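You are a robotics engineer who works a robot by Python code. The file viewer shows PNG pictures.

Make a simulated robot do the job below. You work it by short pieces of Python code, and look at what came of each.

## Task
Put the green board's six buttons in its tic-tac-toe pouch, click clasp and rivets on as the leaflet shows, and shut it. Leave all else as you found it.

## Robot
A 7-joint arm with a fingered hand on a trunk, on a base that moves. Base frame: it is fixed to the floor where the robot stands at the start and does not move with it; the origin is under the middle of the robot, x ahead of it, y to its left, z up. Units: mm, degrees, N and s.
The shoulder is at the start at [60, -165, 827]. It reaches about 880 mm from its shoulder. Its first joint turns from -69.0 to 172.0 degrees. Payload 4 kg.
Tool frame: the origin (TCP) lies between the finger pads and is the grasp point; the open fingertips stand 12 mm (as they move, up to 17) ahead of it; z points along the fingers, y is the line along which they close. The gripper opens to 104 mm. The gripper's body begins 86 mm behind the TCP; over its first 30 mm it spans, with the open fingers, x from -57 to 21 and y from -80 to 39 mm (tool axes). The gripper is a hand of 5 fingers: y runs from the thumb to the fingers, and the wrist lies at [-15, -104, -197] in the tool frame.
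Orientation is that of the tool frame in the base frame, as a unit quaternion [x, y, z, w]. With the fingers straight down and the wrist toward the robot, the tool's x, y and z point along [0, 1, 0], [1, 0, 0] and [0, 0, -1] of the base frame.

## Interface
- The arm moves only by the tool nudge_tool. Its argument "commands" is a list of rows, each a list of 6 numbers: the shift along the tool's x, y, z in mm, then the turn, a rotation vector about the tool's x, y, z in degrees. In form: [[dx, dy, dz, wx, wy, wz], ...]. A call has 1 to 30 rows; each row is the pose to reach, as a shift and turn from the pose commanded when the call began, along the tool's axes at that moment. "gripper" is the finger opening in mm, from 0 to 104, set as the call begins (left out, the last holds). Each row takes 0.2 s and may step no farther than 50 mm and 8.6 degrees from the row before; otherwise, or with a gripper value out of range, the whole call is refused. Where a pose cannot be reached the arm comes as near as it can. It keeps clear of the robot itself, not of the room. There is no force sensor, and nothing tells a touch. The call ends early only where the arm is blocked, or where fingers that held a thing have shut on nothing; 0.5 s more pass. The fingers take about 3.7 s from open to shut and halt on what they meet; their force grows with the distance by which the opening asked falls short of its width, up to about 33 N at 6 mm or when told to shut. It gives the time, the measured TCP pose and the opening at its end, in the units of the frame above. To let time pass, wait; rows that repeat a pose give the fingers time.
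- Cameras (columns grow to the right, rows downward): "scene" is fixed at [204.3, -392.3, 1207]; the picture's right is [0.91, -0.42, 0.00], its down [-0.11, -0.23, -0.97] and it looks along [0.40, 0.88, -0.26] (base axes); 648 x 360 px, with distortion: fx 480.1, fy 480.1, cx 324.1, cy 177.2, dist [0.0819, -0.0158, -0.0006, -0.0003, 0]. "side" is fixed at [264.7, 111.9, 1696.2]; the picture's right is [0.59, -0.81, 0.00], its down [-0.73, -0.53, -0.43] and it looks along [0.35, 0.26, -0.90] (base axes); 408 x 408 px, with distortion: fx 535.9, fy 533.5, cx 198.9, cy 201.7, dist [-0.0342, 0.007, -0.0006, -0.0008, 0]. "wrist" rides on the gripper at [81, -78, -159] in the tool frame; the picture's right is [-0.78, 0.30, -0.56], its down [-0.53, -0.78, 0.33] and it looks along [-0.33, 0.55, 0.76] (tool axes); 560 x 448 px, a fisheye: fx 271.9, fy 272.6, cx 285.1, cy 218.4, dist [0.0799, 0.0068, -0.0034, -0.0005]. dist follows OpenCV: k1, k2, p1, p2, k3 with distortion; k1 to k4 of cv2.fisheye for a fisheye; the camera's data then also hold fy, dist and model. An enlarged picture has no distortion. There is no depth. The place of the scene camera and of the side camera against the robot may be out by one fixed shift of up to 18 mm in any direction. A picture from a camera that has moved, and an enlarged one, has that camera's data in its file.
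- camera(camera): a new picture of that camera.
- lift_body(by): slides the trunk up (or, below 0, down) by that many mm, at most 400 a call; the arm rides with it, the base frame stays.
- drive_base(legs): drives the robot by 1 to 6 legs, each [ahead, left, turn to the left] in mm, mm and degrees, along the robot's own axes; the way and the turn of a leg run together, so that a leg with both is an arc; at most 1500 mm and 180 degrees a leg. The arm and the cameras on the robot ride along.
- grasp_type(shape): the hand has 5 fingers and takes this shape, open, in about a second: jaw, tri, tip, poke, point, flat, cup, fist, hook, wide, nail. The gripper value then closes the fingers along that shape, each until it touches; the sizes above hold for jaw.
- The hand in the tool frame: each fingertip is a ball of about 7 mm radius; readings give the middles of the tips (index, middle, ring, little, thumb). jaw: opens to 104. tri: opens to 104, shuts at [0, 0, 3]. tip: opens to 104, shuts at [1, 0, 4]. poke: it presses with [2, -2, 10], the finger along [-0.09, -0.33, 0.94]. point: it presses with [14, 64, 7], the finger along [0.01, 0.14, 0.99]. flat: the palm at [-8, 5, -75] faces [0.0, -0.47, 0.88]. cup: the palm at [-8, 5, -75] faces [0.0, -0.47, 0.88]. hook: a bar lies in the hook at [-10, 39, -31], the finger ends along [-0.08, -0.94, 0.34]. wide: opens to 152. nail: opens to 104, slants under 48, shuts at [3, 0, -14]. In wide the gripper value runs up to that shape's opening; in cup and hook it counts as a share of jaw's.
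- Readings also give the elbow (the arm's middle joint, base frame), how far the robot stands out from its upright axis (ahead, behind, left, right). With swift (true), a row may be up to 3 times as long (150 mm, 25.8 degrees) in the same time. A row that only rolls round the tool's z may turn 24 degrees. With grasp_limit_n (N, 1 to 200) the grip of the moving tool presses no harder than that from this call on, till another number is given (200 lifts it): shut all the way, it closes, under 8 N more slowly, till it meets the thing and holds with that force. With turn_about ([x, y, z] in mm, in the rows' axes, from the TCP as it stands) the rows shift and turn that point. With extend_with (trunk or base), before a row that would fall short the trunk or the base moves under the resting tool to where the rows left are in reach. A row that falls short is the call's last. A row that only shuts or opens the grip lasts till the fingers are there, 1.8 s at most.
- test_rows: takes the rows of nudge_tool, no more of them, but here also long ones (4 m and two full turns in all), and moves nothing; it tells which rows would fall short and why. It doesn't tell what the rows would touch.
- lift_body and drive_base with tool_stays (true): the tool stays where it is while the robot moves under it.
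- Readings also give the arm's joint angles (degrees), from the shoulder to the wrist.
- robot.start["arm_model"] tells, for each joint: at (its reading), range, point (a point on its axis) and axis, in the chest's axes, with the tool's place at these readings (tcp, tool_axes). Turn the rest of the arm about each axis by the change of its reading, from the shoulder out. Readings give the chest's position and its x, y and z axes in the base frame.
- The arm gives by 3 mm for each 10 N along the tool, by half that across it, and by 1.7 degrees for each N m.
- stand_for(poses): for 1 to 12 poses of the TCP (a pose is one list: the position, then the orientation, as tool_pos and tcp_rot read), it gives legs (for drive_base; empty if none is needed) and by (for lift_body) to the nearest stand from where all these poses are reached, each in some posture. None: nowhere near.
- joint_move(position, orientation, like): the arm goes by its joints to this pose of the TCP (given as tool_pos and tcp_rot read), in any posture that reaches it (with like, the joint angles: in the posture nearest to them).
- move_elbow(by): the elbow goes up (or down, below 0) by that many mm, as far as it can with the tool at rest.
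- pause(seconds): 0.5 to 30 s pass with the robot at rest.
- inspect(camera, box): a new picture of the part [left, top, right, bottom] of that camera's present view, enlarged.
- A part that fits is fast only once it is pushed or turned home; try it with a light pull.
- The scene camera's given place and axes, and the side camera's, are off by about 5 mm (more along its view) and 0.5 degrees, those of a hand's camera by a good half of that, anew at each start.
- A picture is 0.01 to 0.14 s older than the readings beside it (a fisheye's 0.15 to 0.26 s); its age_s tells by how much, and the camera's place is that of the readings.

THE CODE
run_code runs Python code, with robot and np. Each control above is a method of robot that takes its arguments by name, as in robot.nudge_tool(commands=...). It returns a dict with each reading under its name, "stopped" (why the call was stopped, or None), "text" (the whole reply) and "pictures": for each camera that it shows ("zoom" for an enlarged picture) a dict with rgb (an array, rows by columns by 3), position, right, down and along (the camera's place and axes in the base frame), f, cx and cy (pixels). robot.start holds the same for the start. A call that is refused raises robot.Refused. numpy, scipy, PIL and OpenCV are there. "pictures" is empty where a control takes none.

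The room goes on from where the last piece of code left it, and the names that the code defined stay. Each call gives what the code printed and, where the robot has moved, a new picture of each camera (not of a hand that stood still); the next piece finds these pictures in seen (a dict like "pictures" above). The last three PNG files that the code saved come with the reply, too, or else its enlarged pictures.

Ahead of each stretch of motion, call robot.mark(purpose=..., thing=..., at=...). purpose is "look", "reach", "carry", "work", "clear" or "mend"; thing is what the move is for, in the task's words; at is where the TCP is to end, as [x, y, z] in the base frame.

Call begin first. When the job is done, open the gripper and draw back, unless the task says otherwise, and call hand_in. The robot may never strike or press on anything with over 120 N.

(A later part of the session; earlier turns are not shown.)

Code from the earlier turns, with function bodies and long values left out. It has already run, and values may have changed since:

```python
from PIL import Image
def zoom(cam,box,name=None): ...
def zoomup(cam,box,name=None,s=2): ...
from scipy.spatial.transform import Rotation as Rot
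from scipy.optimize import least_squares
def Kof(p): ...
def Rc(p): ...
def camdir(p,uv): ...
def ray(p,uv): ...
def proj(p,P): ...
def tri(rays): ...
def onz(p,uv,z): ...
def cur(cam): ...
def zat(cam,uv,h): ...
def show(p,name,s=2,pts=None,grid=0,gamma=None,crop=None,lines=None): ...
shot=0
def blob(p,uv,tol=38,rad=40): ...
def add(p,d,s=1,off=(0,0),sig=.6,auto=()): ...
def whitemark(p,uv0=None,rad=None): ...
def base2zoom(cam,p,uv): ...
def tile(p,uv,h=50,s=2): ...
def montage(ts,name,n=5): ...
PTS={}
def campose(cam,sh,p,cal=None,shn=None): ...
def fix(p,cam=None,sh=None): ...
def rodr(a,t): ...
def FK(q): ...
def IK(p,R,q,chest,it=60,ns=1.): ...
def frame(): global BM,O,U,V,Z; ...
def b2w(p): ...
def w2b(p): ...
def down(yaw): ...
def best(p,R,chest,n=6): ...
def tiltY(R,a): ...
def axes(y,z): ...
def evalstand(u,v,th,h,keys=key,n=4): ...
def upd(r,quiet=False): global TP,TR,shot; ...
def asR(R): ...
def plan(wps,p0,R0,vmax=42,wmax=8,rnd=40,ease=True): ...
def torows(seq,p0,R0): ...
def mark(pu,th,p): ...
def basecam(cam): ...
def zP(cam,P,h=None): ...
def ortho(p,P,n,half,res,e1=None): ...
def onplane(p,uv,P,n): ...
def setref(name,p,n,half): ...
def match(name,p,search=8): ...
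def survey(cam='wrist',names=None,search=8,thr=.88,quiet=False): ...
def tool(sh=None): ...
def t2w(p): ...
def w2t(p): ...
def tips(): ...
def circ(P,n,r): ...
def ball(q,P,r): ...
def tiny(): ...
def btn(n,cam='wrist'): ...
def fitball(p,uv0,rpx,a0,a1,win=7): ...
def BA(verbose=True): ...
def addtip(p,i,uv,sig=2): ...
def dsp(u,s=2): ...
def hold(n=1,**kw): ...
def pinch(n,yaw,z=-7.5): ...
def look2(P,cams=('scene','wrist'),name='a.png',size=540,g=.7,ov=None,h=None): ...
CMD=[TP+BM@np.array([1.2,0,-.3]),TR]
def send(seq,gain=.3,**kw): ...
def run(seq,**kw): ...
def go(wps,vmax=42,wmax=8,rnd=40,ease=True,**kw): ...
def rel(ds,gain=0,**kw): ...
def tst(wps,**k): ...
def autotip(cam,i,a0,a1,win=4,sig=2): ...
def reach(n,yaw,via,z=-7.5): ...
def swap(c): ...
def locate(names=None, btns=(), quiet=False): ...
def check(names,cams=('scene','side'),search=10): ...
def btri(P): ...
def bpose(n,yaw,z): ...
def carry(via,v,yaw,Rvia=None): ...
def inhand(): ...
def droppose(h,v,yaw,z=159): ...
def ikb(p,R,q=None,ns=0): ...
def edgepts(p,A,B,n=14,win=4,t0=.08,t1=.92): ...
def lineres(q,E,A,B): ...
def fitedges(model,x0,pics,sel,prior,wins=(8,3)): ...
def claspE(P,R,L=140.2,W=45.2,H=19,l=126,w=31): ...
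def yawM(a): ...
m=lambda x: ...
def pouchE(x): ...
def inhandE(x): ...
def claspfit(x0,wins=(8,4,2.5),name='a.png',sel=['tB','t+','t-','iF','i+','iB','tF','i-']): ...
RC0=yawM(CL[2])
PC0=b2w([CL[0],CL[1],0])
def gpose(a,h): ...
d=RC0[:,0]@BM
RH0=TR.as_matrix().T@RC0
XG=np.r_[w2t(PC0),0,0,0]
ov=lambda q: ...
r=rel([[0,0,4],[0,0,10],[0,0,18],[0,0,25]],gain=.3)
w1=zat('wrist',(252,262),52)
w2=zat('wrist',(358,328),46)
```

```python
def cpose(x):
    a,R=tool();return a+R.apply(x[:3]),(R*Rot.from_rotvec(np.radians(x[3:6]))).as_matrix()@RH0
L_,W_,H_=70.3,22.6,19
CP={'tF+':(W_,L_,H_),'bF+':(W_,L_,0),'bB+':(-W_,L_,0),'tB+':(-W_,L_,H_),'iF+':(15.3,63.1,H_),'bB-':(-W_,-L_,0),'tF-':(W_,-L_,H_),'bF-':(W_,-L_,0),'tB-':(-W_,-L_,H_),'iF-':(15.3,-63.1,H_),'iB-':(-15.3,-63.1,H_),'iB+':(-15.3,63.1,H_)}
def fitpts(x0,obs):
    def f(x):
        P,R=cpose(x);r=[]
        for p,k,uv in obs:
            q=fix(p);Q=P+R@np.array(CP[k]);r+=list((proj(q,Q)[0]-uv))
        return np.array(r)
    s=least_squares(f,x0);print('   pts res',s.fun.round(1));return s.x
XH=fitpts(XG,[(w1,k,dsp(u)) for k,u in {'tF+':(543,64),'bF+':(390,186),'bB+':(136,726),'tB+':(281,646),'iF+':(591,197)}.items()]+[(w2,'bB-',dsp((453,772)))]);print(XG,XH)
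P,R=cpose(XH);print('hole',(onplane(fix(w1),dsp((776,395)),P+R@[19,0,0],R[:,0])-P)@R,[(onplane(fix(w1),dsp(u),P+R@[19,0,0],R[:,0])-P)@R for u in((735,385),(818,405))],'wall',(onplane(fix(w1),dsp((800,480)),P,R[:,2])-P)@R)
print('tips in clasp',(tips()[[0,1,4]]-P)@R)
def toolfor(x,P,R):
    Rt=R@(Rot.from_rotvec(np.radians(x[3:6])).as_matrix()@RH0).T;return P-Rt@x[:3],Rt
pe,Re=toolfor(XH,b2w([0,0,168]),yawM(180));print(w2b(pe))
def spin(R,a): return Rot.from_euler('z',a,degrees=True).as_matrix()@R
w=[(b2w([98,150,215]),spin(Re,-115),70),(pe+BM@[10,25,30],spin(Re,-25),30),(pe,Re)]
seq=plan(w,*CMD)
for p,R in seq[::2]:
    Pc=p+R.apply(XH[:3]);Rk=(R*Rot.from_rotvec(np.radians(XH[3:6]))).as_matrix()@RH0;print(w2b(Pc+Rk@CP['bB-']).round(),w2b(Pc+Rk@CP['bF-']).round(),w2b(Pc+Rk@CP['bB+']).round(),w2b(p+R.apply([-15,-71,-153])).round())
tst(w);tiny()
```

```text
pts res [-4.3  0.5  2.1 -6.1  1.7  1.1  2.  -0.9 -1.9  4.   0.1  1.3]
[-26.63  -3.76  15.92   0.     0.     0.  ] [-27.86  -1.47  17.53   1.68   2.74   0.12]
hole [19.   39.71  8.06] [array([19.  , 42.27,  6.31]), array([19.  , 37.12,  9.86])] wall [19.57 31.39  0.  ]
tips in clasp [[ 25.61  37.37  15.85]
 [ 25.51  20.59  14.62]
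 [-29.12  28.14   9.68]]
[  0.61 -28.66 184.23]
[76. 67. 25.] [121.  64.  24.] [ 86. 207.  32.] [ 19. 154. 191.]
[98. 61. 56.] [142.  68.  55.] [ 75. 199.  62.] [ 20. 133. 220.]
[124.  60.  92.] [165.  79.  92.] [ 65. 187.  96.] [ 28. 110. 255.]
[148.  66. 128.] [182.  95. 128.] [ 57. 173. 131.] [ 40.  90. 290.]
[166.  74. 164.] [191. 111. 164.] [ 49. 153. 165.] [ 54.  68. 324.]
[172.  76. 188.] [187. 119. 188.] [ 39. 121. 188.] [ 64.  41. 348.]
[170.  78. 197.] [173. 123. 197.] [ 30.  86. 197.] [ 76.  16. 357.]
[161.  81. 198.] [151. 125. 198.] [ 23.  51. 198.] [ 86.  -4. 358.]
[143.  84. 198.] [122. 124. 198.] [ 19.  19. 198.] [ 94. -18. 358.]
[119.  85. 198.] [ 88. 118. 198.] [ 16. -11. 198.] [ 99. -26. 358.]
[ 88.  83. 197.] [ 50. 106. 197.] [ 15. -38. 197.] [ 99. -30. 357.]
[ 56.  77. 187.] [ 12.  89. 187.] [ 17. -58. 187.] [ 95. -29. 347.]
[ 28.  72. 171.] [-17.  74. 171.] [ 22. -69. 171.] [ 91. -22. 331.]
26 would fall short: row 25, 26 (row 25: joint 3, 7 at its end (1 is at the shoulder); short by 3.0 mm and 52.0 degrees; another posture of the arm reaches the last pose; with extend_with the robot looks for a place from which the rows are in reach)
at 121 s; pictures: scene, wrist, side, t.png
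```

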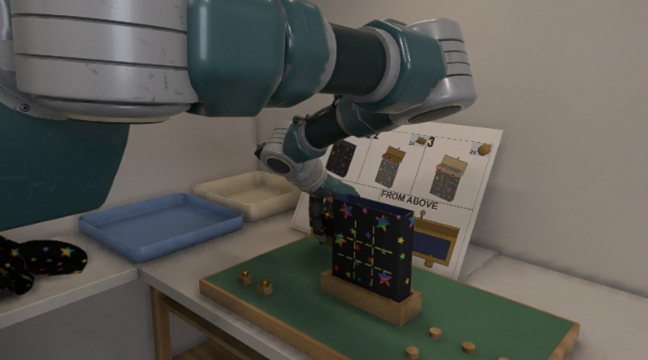

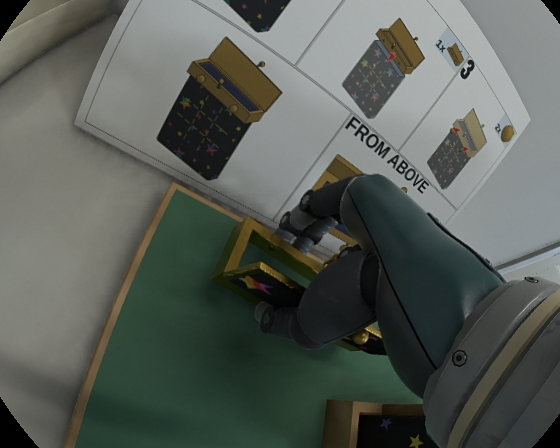

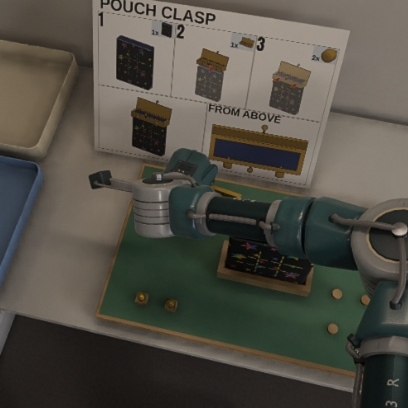

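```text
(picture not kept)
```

```python
def torows(seq,p0,R0):
    out=[];last=np.zeros(3)
    for p,R in seq:
        v=np.degrees((R0.inv()*R).as_rotvec());n=np.linalg.norm(v)
        if n>90 and np.linalg.norm(v-v/n*360-last)<np.linalg.norm(v-last): v=v-v/n*360
        last=v;out.append([float(a) for a in np.r_[R0.inv().apply(p-p0),v]])
    return out
def mkCP(W_,L_,H_,t=7.25):
    d={}
    for s,a in(('F',1),('B',-1)):
        for e,b in(('+',1),('-',-1)): d['t'+s+e]=(a*W_,b*L_,H_);d['b'+s+e]=(a*W_,b*L_,0);d['i'+s+e]=(a*(W_-t),b*(L_-t),H_)
    return d
ob=[(w1,k,dsp(u)) for k,u in {'tF+':(543,64),'bF+':(390,186),'bB+':(136,726),'tB+':(281,646),'iF+':(591,197)}.items()]+[(w2,'bB-',dsp((453,772)))]
def f(x):
    P,R=cpose(x);C=mkCP(x[6],70.3,x[7],x[8]);return np.r_[np.concatenate([proj(fix(p),P+R@np.array(C[k]))[0]-uv for p,k,uv in ob]),(x[6]-22.65)/.15]
s=least_squares(f,np.r_[XH,22.6,19,7.25]);print(s.x,s.fun)
XH=s.x[:6];CP=mkCP(s.x[6],70.3,s.x[7],s.x[8])
pe,Re=toolfor(XH,b2w([0,0,168]),yawM(180));print(w2b(pe))
w=[(b2w([98,150,215]),spin(Re,-115),70),(pe+BM@[10,25,30],spin(Re,-25),30),(pe,Re)]
if tst(w):
    mark('carry','clasp',pe);r=go(w)
    upd(robot.pause(seconds=.5));locate()
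    look2(b2w([0,0,170]),('scene','side','wrist'),size=520,h={'scene':55,'side':60,'wrist':110});
```

```text
[-28.7   -0.84  19.3    0.07   1.43   0.33  22.49  21.29   6.82] [-0.73  0.96  2.03 -1.18 -1.56  2.15  0.64 -1.67 -0.13  0.05 -0.11 -0.32 -1.1 ]
[  1.11 -29.17 186.57]
26 every row is in reach

shot 47 t 127.1 stop None B [  0.62 -28.75 184.81] grip 38.1 q [  89.   27.  -93.   75.  124. -113. -127.]
   rows 26 err [-0.48  0.42 -1.76] [ 0.02 -0.15  0.12]
shot 48 t 127.6 stop None B [  0.79 -28.61 185.01] grip 38.0 q [  89.   27.  -93.   75.  124. -113. -126.]
   locate 0 [0. 0. 0.] [0. 0. 0.] rms 0.00
at 128 s; pictures: scene, wrist, side, a.png
```

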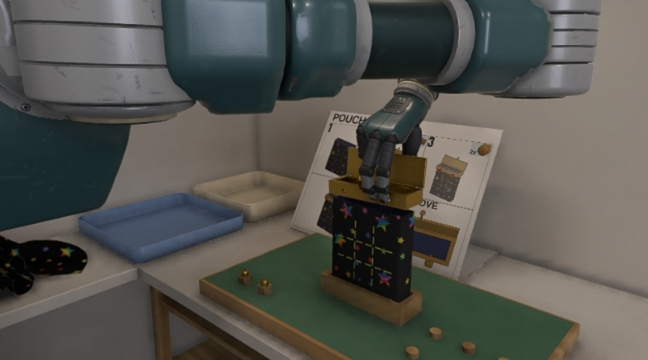

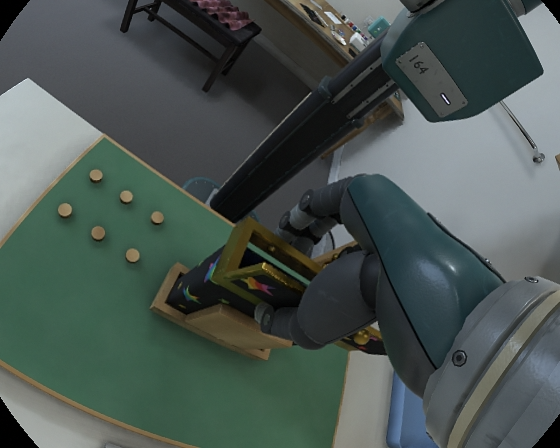

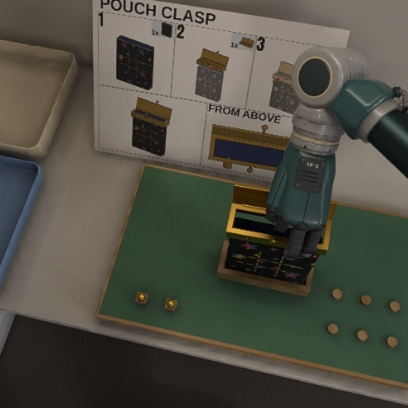

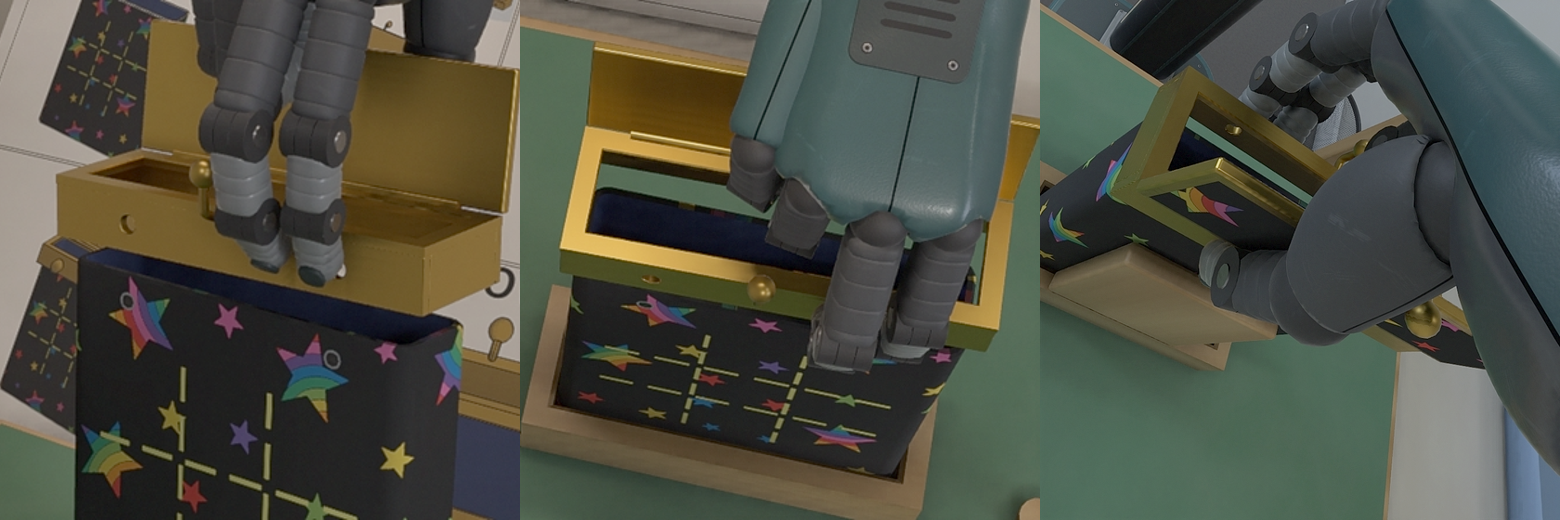

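```python
s1=zP('scene',b2w([0,0,172]),32);s2=zP('side',b2w([0,0,175]),58)
show(s1,'a.png',2,gamma=.7);show(s2,'b.png',3,gamma=.7,crop=[0,60,408,330]);
```

```text
at 128 s; pictures: a.png, b.png
```

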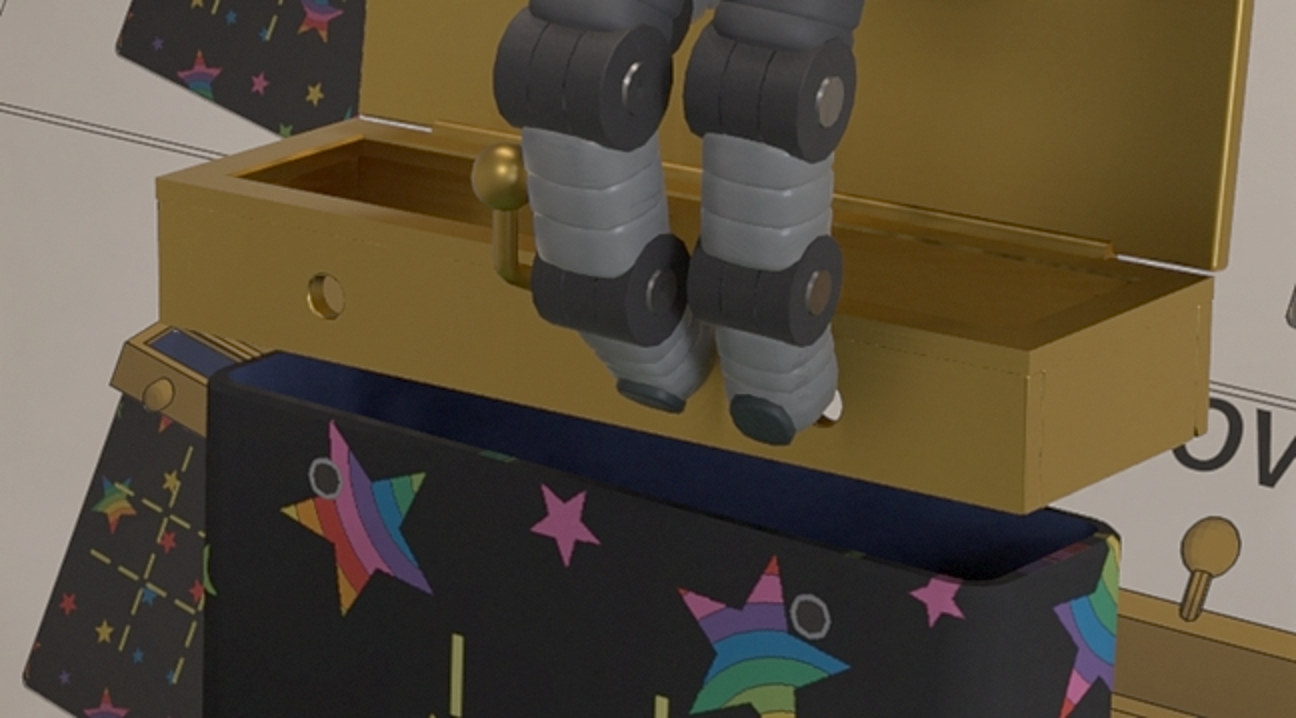

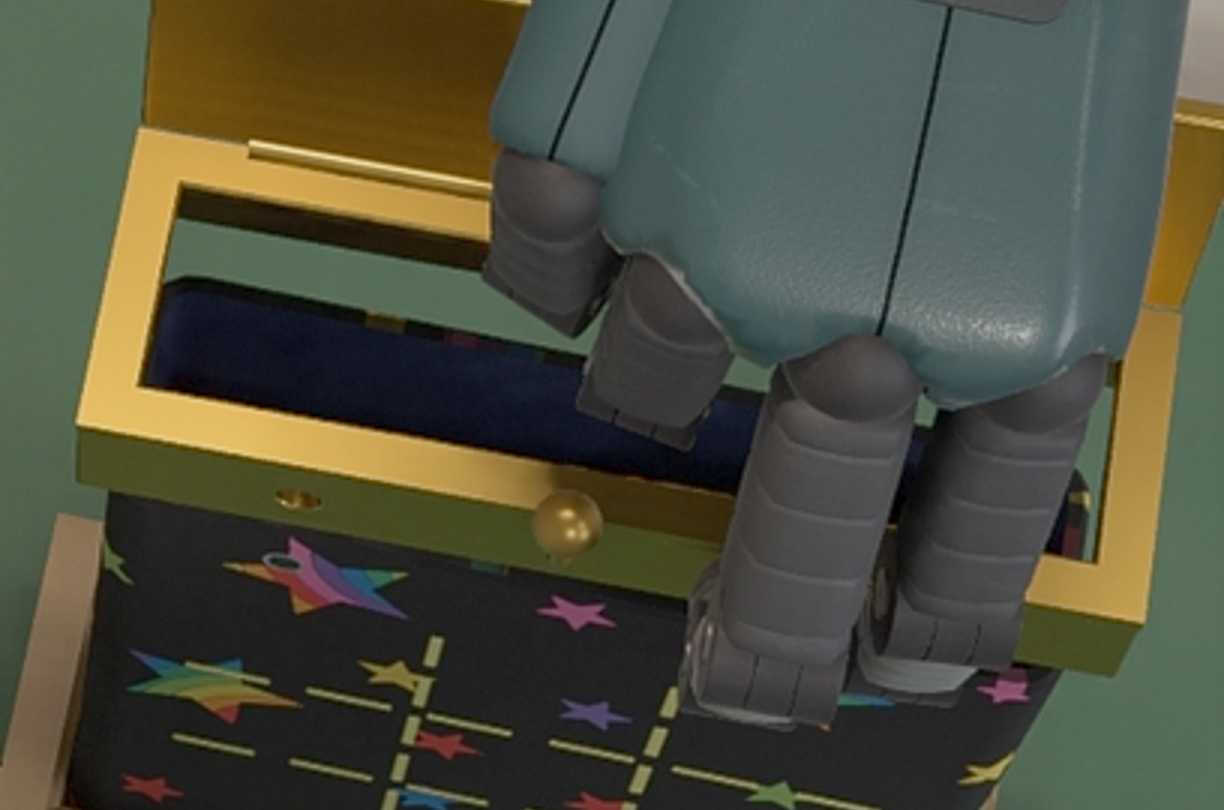

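```python
ob=[(s1,k,dsp(u)) for k,u in {'tF-':(157,178),'tB-':(358,118),'tF+':(1029,351),'bF+':(1025,514),'tB+':(1214,277),'bB+':(1207,433),'iF-':(229,177),'iB-':(361,138)}.items()]
ob+=[(s2,k,dsp(u,3)+[0,60]) for k,u in {'tF-':(78,425),'bF-':(78,483),'tB-':(139,127),'iB-':(181,181),'iF-':(139,385),'tF+':(1144,625),'bF+':(1114,675),'tB+':(1181,315),'iF+':(1097,564)}.items()]
def wp(x): return b2w(x[:3]),BM@Rot.from_rotvec(np.radians(x[3:6])).as_matrix()@BM.T@yawM(180)
def f(x):
    P,R=wp(x);C=mkCP(*x[6:10]);return np.concatenate([proj(fix(p),P+R@np.array(C[k]))[0]-uv for p,k,uv in ob])
s=least_squares(f,[0,0,168,0,0,0,22.6,70.3,19,7.25]);print(s.x,s.fun.round(1));XW=s.x[:6];DIM=[2*s.x[7],2*s.x[6],s.x[8],2*(s.x[7]-s.x[9]),2*(s.x[6]-s.x[9])]
P,R=wp(XW);hl,e=tri([ray(fix(s1),dsp((326,296))),ray(fix(s2),dsp((298,499),3)+[0,60])]);print('hole in clasp',(hl-P)@R,e)
hl,e=tri([ray(fix(s1),dsp((324,479))),ray(fix(s2),dsp((284,562),3)+[0,60])]);print('pouch hole',w2b(hl),e,w2b(PTS['holeL']),w2b(PTS['holeR']))
hl,e=tri([ray(fix(s1),dsp((505,176))),ray(fix(s2),dsp((567,523),3)+[0,60])]);print('ball',(hl-P)@R,e)
def wE(x): return claspE(*wp(x),*DIM)
def cfit(x0,wins=(4,2.5)):
    P=b2w(x0[:3])+[0,0,6];a=zP('scene',P,32);b=zP('side',P,58)
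    x=fitedges(wE,np.array(x0),{'scene':a,'side':b},{'scene':['bF','b+','vB+','vF-','t-'],'side':['tF','t+','t-','iF','i+','i-','iB']},[3,3,3,3,3,3],wins);print('clasp',x)
    ims=[]
    for p,sc in((a,1.5),(b,540/408)):
        q=fix(p);ims.append(show(p,None,sc,gamma=.7,lines=[proj(q,np.array(e)) for k,e in wE(x).items() if k in('tF','t+','t-','iF','bF','b+','vF+','vF-','vB+')]))
    M=Image.new('RGB',(972+540,540));M.paste(ims[0],(0,0));M.paste(ims[1],(972,0));M.save('a.png');return x
XW=cfit(XW)
```

```text
[  3.3   -0.35 169.5   -1.84   0.22   0.59  22.11  70.16  20.77   6.95] [-0.   0.3 -0.9  0.8 -0.   0.3 -0.3  0.1 -0.2 -0.   0.5 -0.2 -0.7 -0.2  1.4 -1.2 -0.  -0.6 -0.5 -0.2  0.5  0.5  0.1  0.6  0.1  0.1 -0.1 -1.   0.5
  0.9 -0.   0.1 -0.4 -0.4]
hole in clasp [ 22.19 -40.06   9.04] [0.0, 0.0]
pouch hole [-18.38  40.01 150.95] [0.2, 0.2] [-18.26  40.01 151.04] [-18.4  -40.04 151.04]
ball [28.22 -5.09 32.46] [0.1, 0.1]
   edge res [('sc', 'bF', 0.1), ('sc', 'b+', -0.01), ('sc', 'vB+', -0.05), ('sc', 'vF-', 0.09), ('sc', 't-', -0.0), ('si', 'tF', 0.01), ('si', 't+', -0.15), ('si', 't-', 0.27), ('si', 'iF', -0.0), ('si', 'i+', -0.27), ('si', 'i-', 0.28), ('si', 'iB', 0.13)]
clasp [  3.27  -0.28 169.68  -1.7   -0.23   0.67]
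at 128 s; pictures: a.png
```

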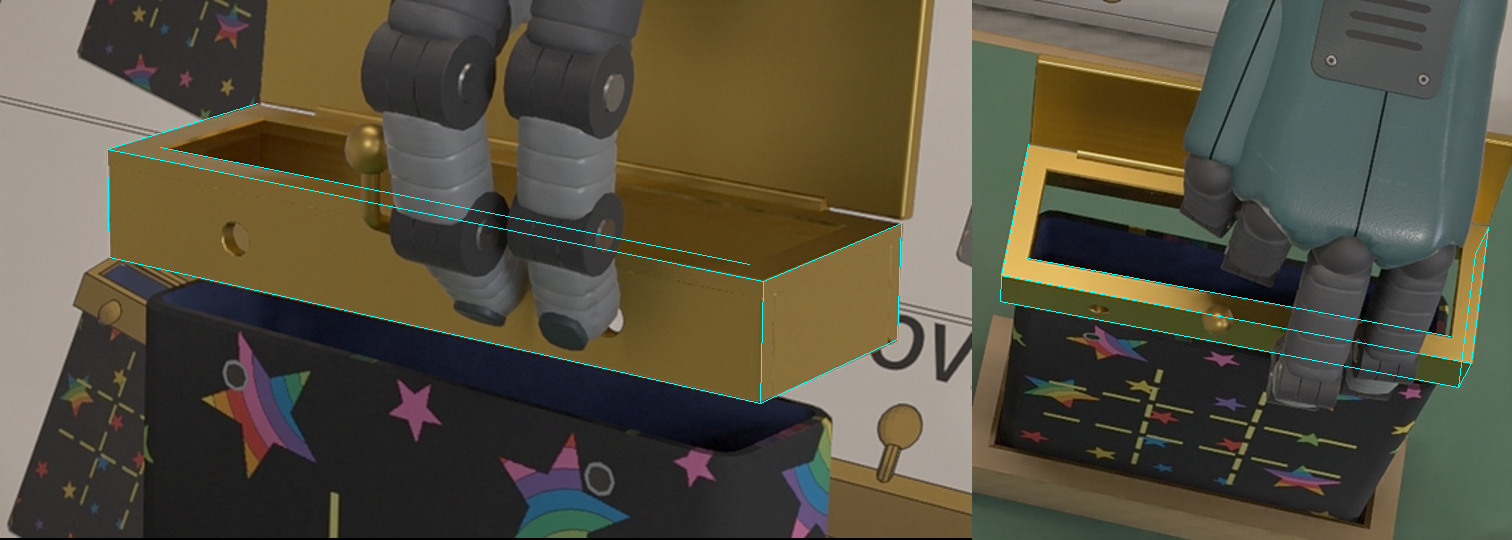

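```python
def moveobj(P,R,P2,R2,n=3,**kw):
    dR=Rot.from_matrix(R2@R.T);p0,R0=CMD;p1=p0+(P2+dR.apply(TP-P)-TP)
    return send([(p0+(p1-p0)*t,Rot.from_rotvec(dR.as_rotvec()*t)*R0) for t in np.linspace(0,1,n+1)[1:]],gain=0,**kw)
XW=np.array([3.3,-.3,169.6,-1.77,0,.63])
mark('carry','clasp',TP+BM@[-3,0,-28])
moveobj(*wp(XW),*wp([-.1,0,162,0,0,0]))
XW=cfit([-.1,0,162,0,0,0],(7,4,2.5))
```

```text
shot 49 t 128.5 stop None B [ -1.46 -28.28 178.01] grip 38.0 q [  88.   28.  -92.   77.  124. -112. -127.]
   rows 3 err [1.29 0.9  0.45] [-0.29 -0.07  0.07]
   edge res [('sc', 'bF', 0.05), ('sc', 'b+', -0.04), ('sc', 'vB+', -0.03), ('sc', 'vF-', 0.05), ('sc', 't-', 0.04), ('si', 'tF', 0.01), ('si', 't+', -0.12), ('si', 't-', 0.28), ('si', 'iF', 0.01), ('si', 'i+', -0.22), ('si', 'i-', 0.3), ('si', 'iB', 0.11)]
clasp [ -0.89  -0.18 162.62  -0.23  -0.12   0.2 ]
at 129 s; pictures: scene, wrist, side, a.png
```

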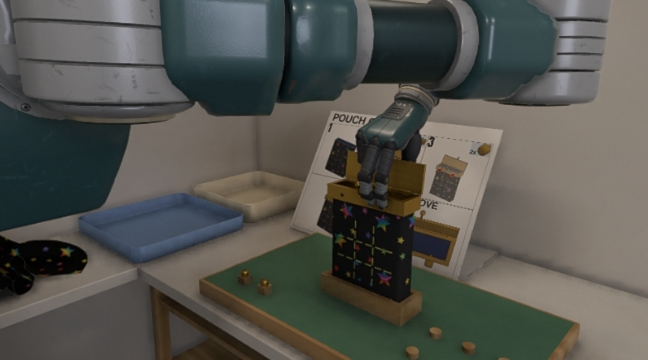

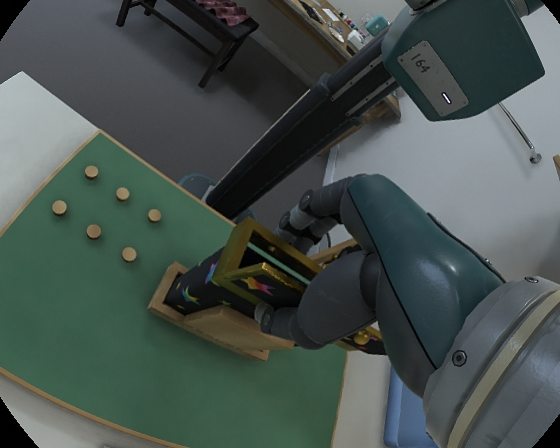

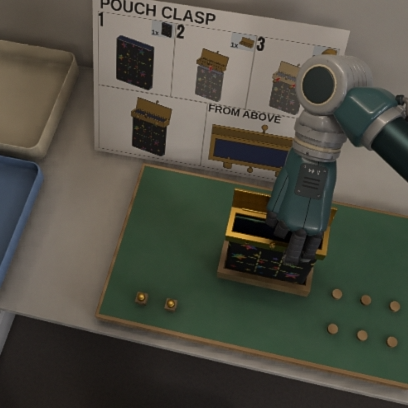

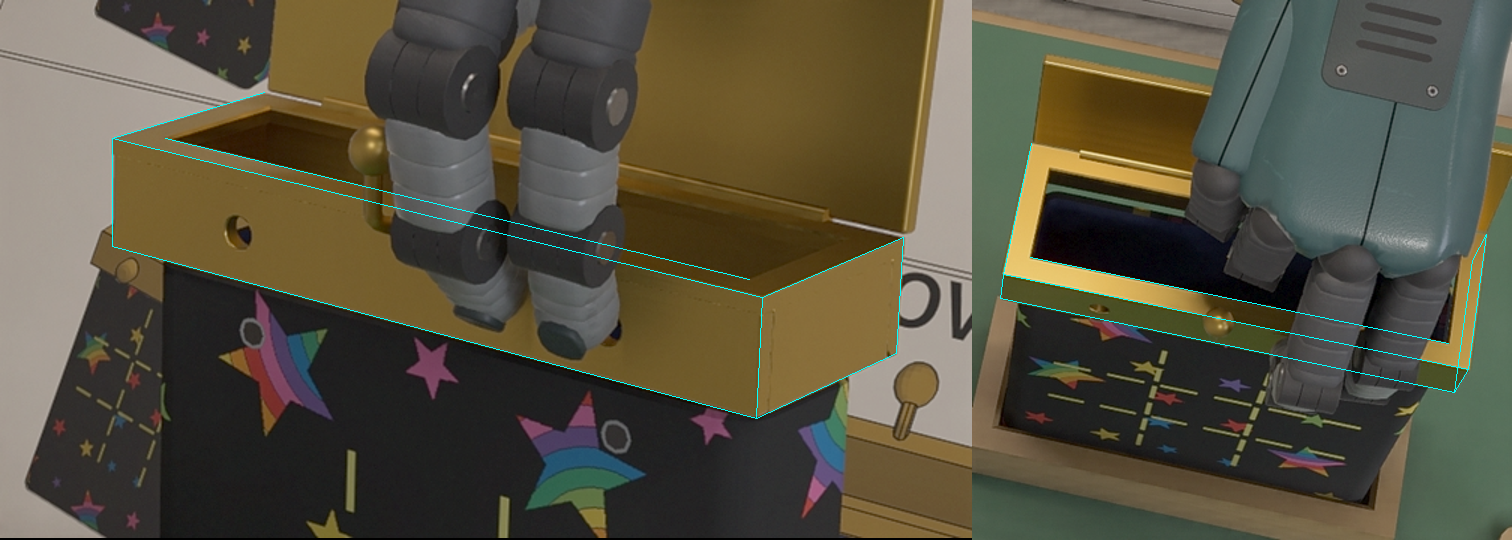

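```python
mark('work','clasp',TP+BM@[0,0,-21])
rel([[.7,.1,-1.5],[.7,.1,-4],[.7,.1,-7],[.7,.1,-10],[.7,.1,-13]])
XW=cfit([-.1,0,150,0,0,0],(9,4,2.5))
```

```text
shot 50 t 130.0 stop None B [ -1.91 -29.07 165.61] grip 37.9 q [  90.   28.  -98.   76.  126. -109. -130.]
   rows 5 err [0.14 0.01 1.05] [0.03 0.28 0.16]
   edge res [('sc', 'bF', 0.06), ('sc', 'b+', -0.02), ('sc', 'vB+', -0.01), ('sc', 'vF-', 0.06), ('sc', 't-', 0.06), ('si', 'tF', 0.01), ('si', 't+', -0.12), ('si', 't-', 0.28), ('si', 'iF', 0.01), ('si', 'i+', -0.16), ('si', 'i-', 0.28), ('si', 'iB', 0.12)]
clasp [ -0.12  -0.87 148.94  -0.32   0.52  -0.55]
at 130 s; pictures: scene, wrist, side, a.png
```

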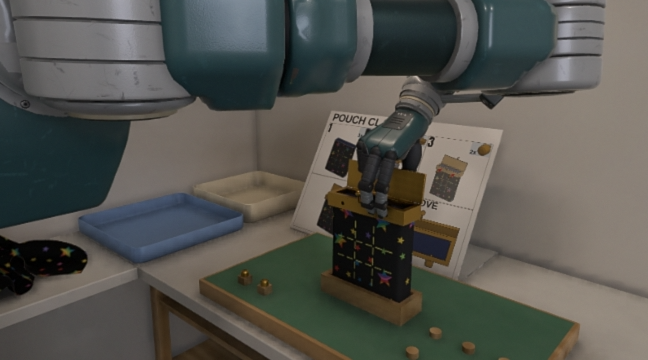

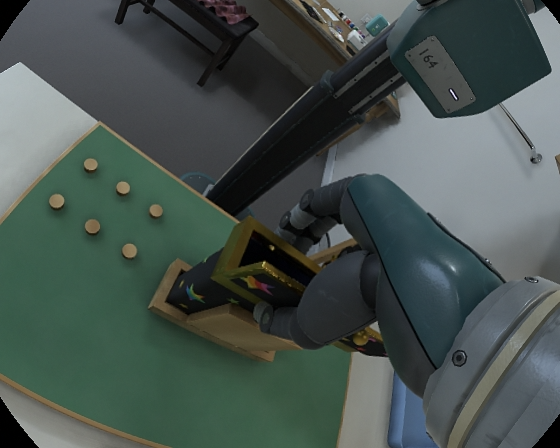

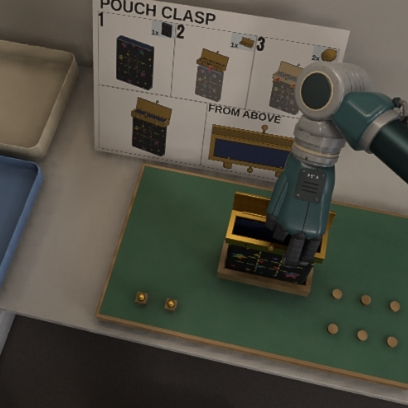

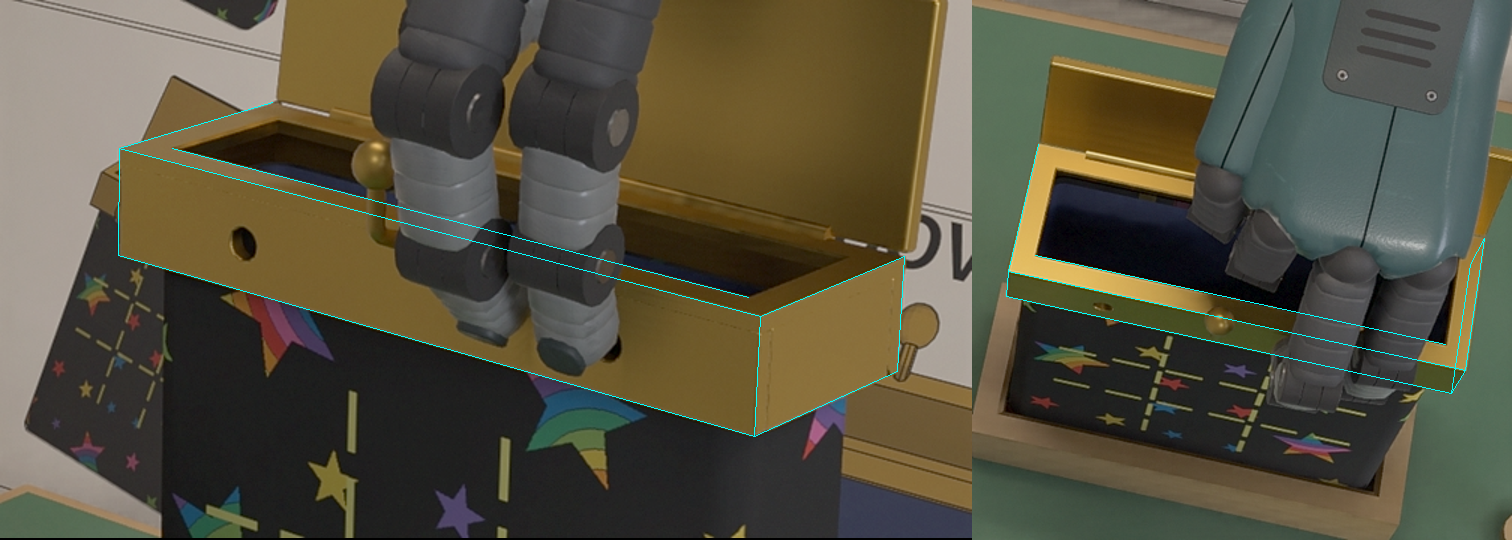

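```python
rel([[0,.4,-3],[0,.6,-6],[0,.6,-8],[0,.6,-10],[0,.6,-12],[0,.6,-13]])
XW=cfit([-.1,-.3,142.5,0,0,0],(9,4,2.5));check(('purple','redL'));
```

```text
shot 51 t 131.5 stop None B [ -1.67 -28.52 157.51] grip 38.3 q [  91.   27. -101.   76.  127. -106. -131.]
   rows 6 err [ 0.38 -0.04  5.95] [ 0.18 -0.17  0.05]
   edge res [('sc', 'bF', 0.08), ('sc', 'b+', -0.06), ('sc', 'vB+', 0.06), ('sc', 'vF-', 0.01), ('sc', 't-', 0.03), ('si', 'tF', 0.0), ('si', 't+', -0.12), ('si', 't-', 0.29), ('si', 'iF', 0.02), ('si', 'i+', -0.16), ('si', 'i-', 0.29), ('si', 'iB', 0.18)]
clasp [  0.49  -0.39 142.2    0.15  -0.22  -0.82]
purple [ 0.4  -0.23 -0.05] [0.0, 0.0] [('scene', 0.99, [0.0, -0.5, 0.1]), ('side', 0.99, [0.0, -0.2, 1.0])]
redL [ 0.69 -0.19  0.02] [0.0, 0.0] [('scene', 0.99, [-0.0, -0.8, 0.5]), ('side', 0.98, [0.0, -0.2, 2.0])]
at 132 s; pictures: scene, wrist, side, a.png
```

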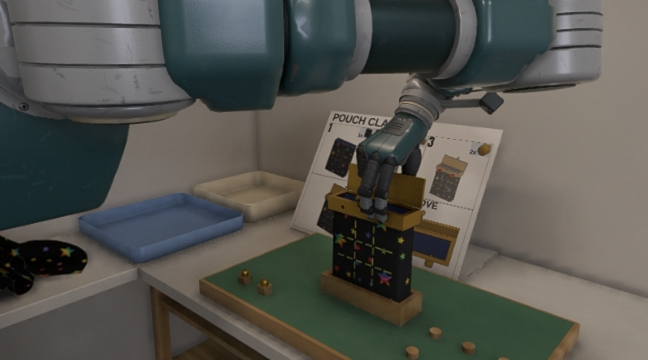

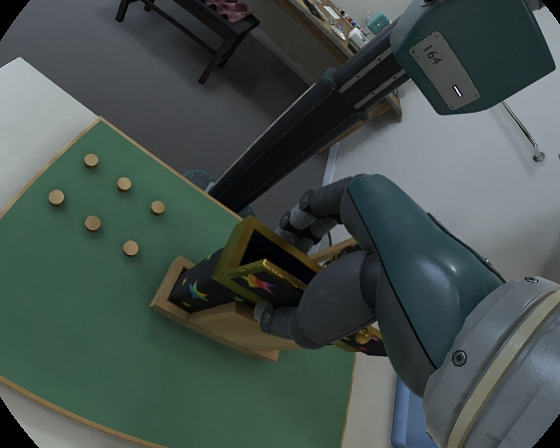

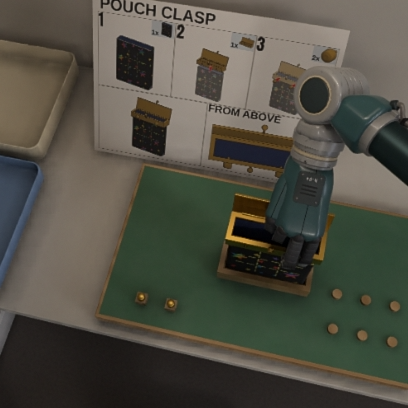

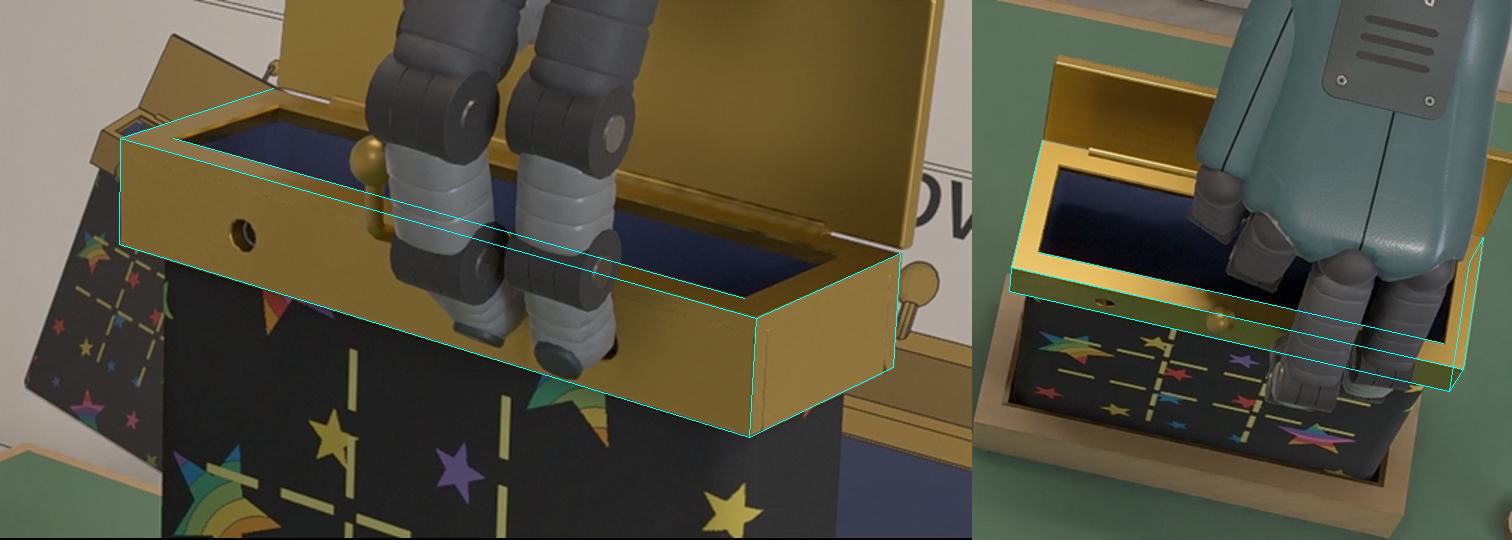

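```python
mark('work','clasp',TP+[0,0,4])
rel([[0,0,4],[0,0,7],[0,0,10]])
XW=cfit([.3,-.3,146,0,0,-.6],(9,4,2.5));check(('purple','redL','blueB'));
```

```text
shot 52 t 132.5 stop None B [ -2.22 -27.52 160.31] grip 37.8 q [  91.   27. -100.   76.  127. -107. -131.]
   rows 3 err [-0.17  0.96 -1.25] [0.15 0.08 0.06]
   edge res [('sc', 'bF', 0.04), ('sc', 'b+', -0.09), ('sc', 'vB+', 0.05), ('sc', 'vF-', 0.12), ('sc', 't-', 0.05), ('si', 'tF', 0.02), ('si', 't+', -0.13), ('si', 't-', 0.28), ('si', 'iF', 0.02), ('si', 'i+', -0.15), ('si', 'i-', 0.28), ('si', 'iB', 0.07)]
clasp [  0.54   0.69 144.98  -0.59  -0.03  -0.49]
purple [0.21 0.46 2.93] [0.0, 0.0] [('scene', 0.99, [-0.0, 0.3, 3.0]), ('side', 0.99, [0.0, 0.5, 3.5])]
redL [-0.46 -0.37  2.3 ] [0.0, 0.0] [('scene', 0.99, [0.0, 0.0, 2.0]), ('side', 0.98, [0.0, -0.4, 0.9])]
blueB [-0.53 -0.47  2.83] [0.0, 0.0] [('scene', 0.99, [-0.0, -0.1, 2.5]), ('side', 0.98, [0.0, -0.5, 1.3])]
at 133 s; pictures: scene, wrist, side, a.png
```

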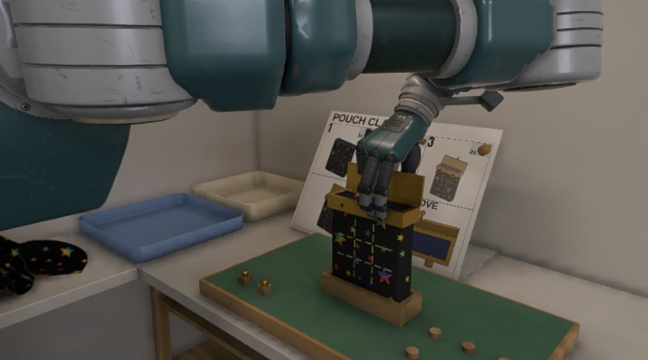

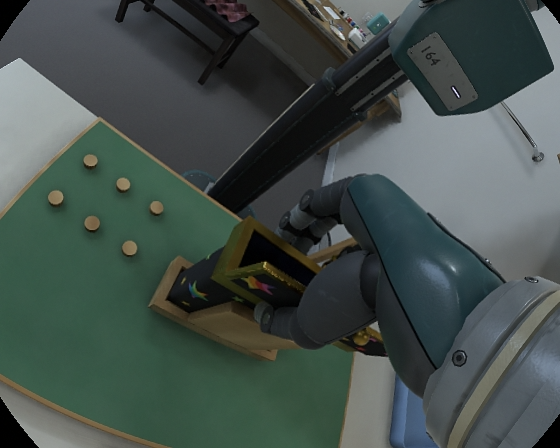

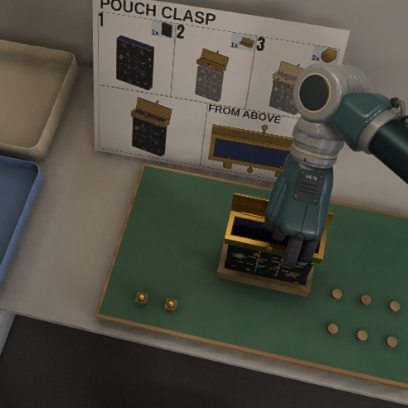

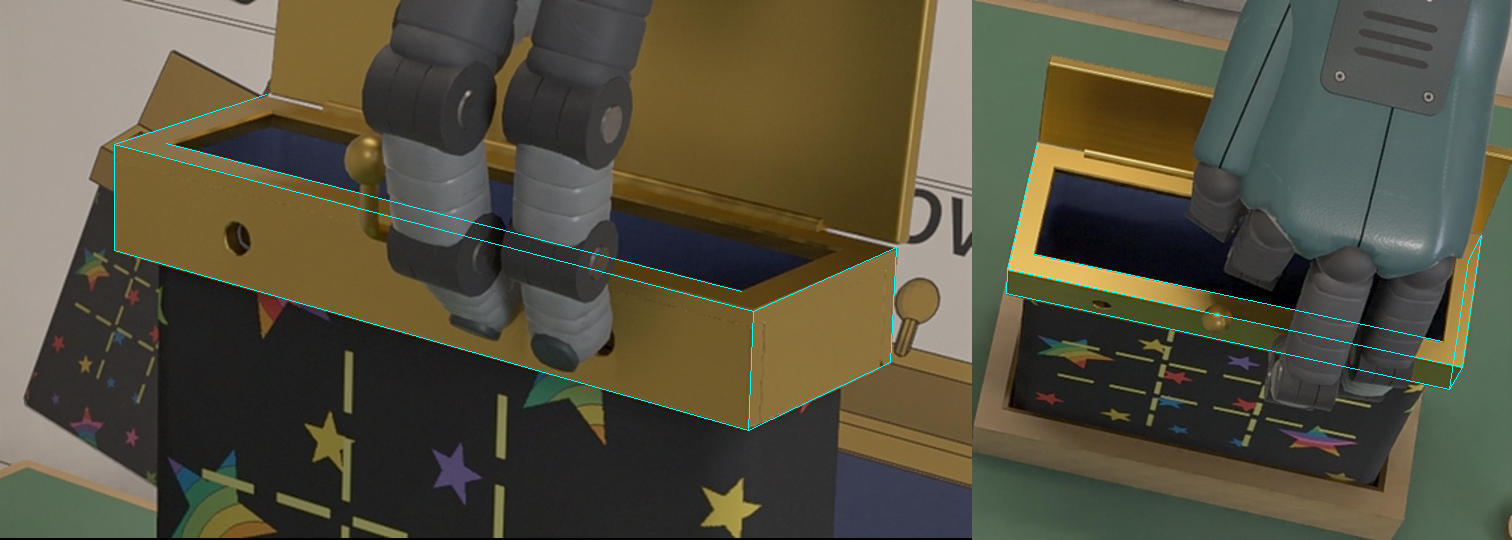

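```python
rel([[0,-.4,-2],[0,-.6,-4]])
mark('clear','clasp',TP+BM@[11,0,85])
dU=np.array([1.,0,0]);r=rel([dU*0,dU*0,dU*1,dU*2]+[dU*3]*3,gripper=76);print(r['fingertips'])
RV={k:np.mean([PTS[b+c] for c in('BLt','BRt','FLt','FRt')],0) for k,b in(('r1','b1'),('r2','b2'))};print({k:w2b(v) for k,v in RV.items()})
def rivetlines(q,P,a,prof=((0,6.5),(8,6.5),(10.5,4.5))): return [proj(q,circ(P-np.array(a)*h,a,r)) for h,r in prof]
p=zP('scene',RV['r2']);q=fix(p);u=proj(q,RV['r2']+[0,0,4])[0]
a=show(p,None,6,gamma=.7,lines=rivetlines(q,RV['r2'],-Z),crop=[u[0]-50,u[1]-50,u[0]+50,u[1]+50]);b=show(p,None,6,gamma=.7,crop=[u[0]-50,u[1]-50,u[0]+50,u[1]+50]);montage([a,b],'b.png')
XW=cfit([.3,-.3,142.2,0,0,-.6],(9,4,2.5))
```

```text
shot 53 t 133.5 stop None B [ -1.2  -28.94 158.01] grip 37.3 q [  91.   27. -100.   76.  127. -107. -131.]
   rows 2 err [0.85 0.14 0.45] [0.15 0.08 0.06]
shot 54 t 136.1 stop None B [  1.67 -29.1  158.31] grip 78.5 q [  91.   27. -100.   75.  127. -107. -131.]
   rows 7 err [ 0.72 -0.02  0.75] [0.15 0.08 0.06]
[[9.2, 45.8, 4.2], [-8.7, 45.4, 3.5], [-24.6, -7.4, -54.4], [-36.4, -7.6, -61.4], [-0.6, -47.3, 3.2]]
{'r1': array([-94.81, 190.11,  12.73]), 'r2': array([-94.88, 140.05,  12.76])}
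   edge res [('sc', 'bF', 0.09), ('sc', 'b+', -0.07), ('sc', 'vB+', 0.04), ('sc', 'vF-', 0.06), ('sc', 't-', 0.03), ('si', 'tF', 0.01), ('si', 't+', -0.13), ('si', 't-', 0.29), ('si', 'iF', 0.01), ('si', 'i+', -0.16), ('si', 'i-', 0.29), ('si', 'iB', 0.04)]
clasp [ -0.37  -0.6  142.23   0.12  -0.32  -0.21]
at 136 s; pictures: scene, wrist, side, b.png, a.png
```

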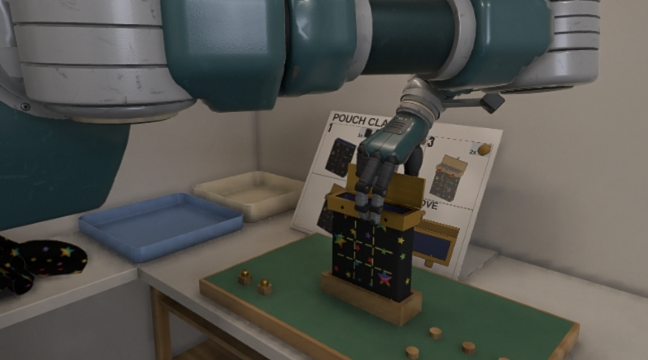

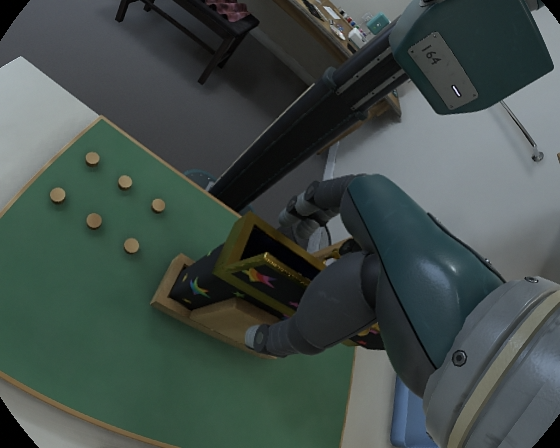

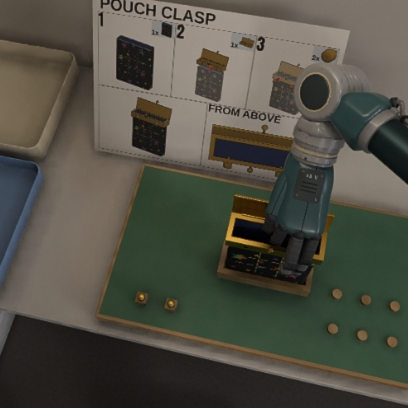

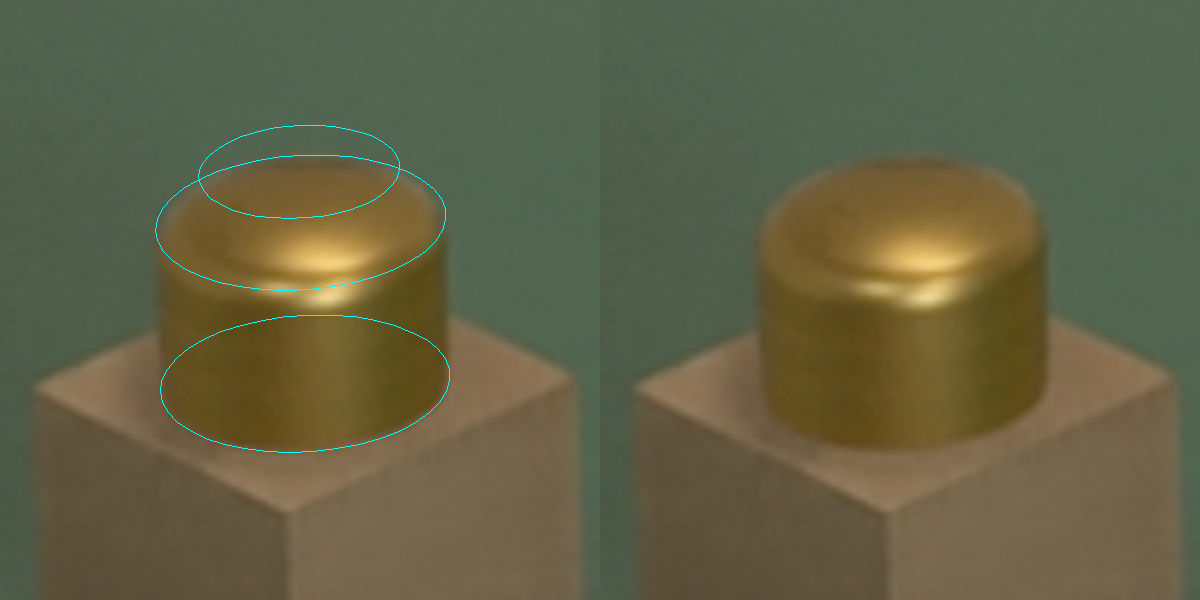

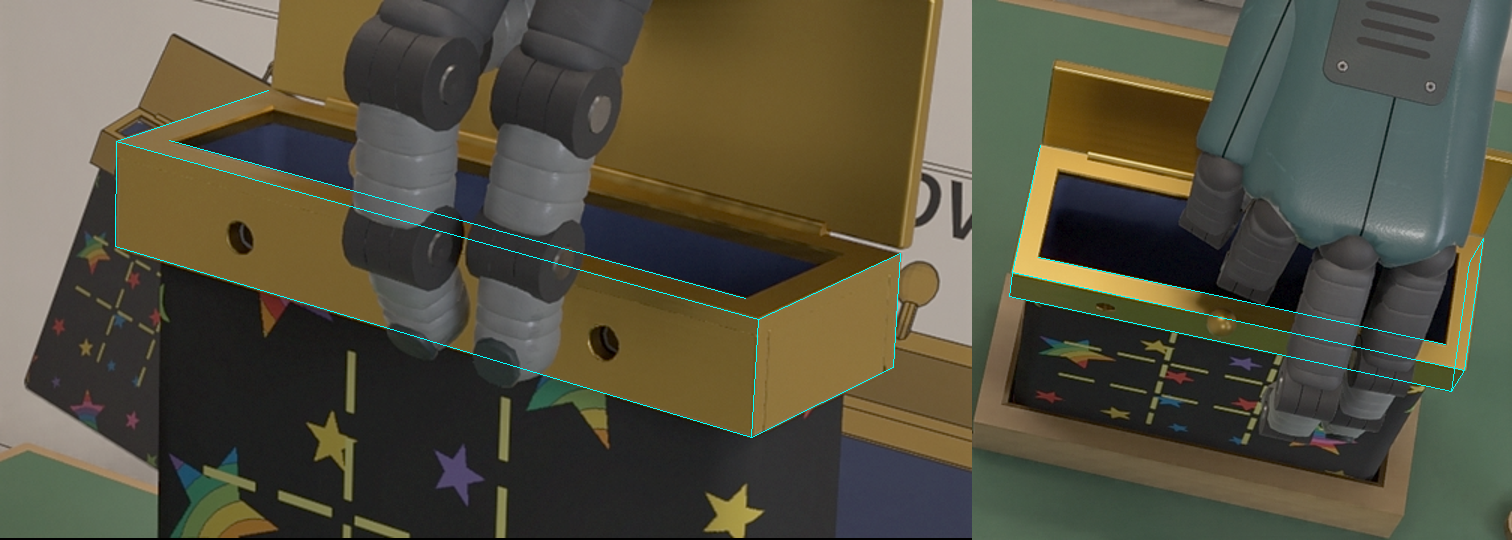

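```python
def Rins(rho): return axes(np.cos(np.radians(rho))*Z+np.sin(np.radians(rho))*V,U)
def rpose(k,yaw,h): R=down(yaw);return RV[k]+[0,0,h]-R@[0,1.3,0],R
w=[(CMD[0]+BM@[5,0,38],CMD[1],15),(CMD[0]+BM@[9,0,85],CMD[1],18),(b2w([-90,130,240]),down(70),70),rpose('r2',25,30)]
for rho in(25,45,70):
    tst(w+[(rpose('r2',25,11)[0],down(25),1),(rpose('r2',25,40)[0],down(25),10),(b2w([-70,40,151]),Rins(rho)),(b2w([-33,40,151]),Rins(rho))])
mark('reach','rivet',rpose('r2',25,11)[0])
seq=plan(w,*CMD);k=next(i for i,(p,R) in enumerate(seq) if w2b(p)[2]>225);print(k,len(seq));tiny()
```

```text
37 every row is in reach

37 every row is in reach

38 every row is in reach

2 24
at 136 s; pictures: scene, wrist, side, t.png
```

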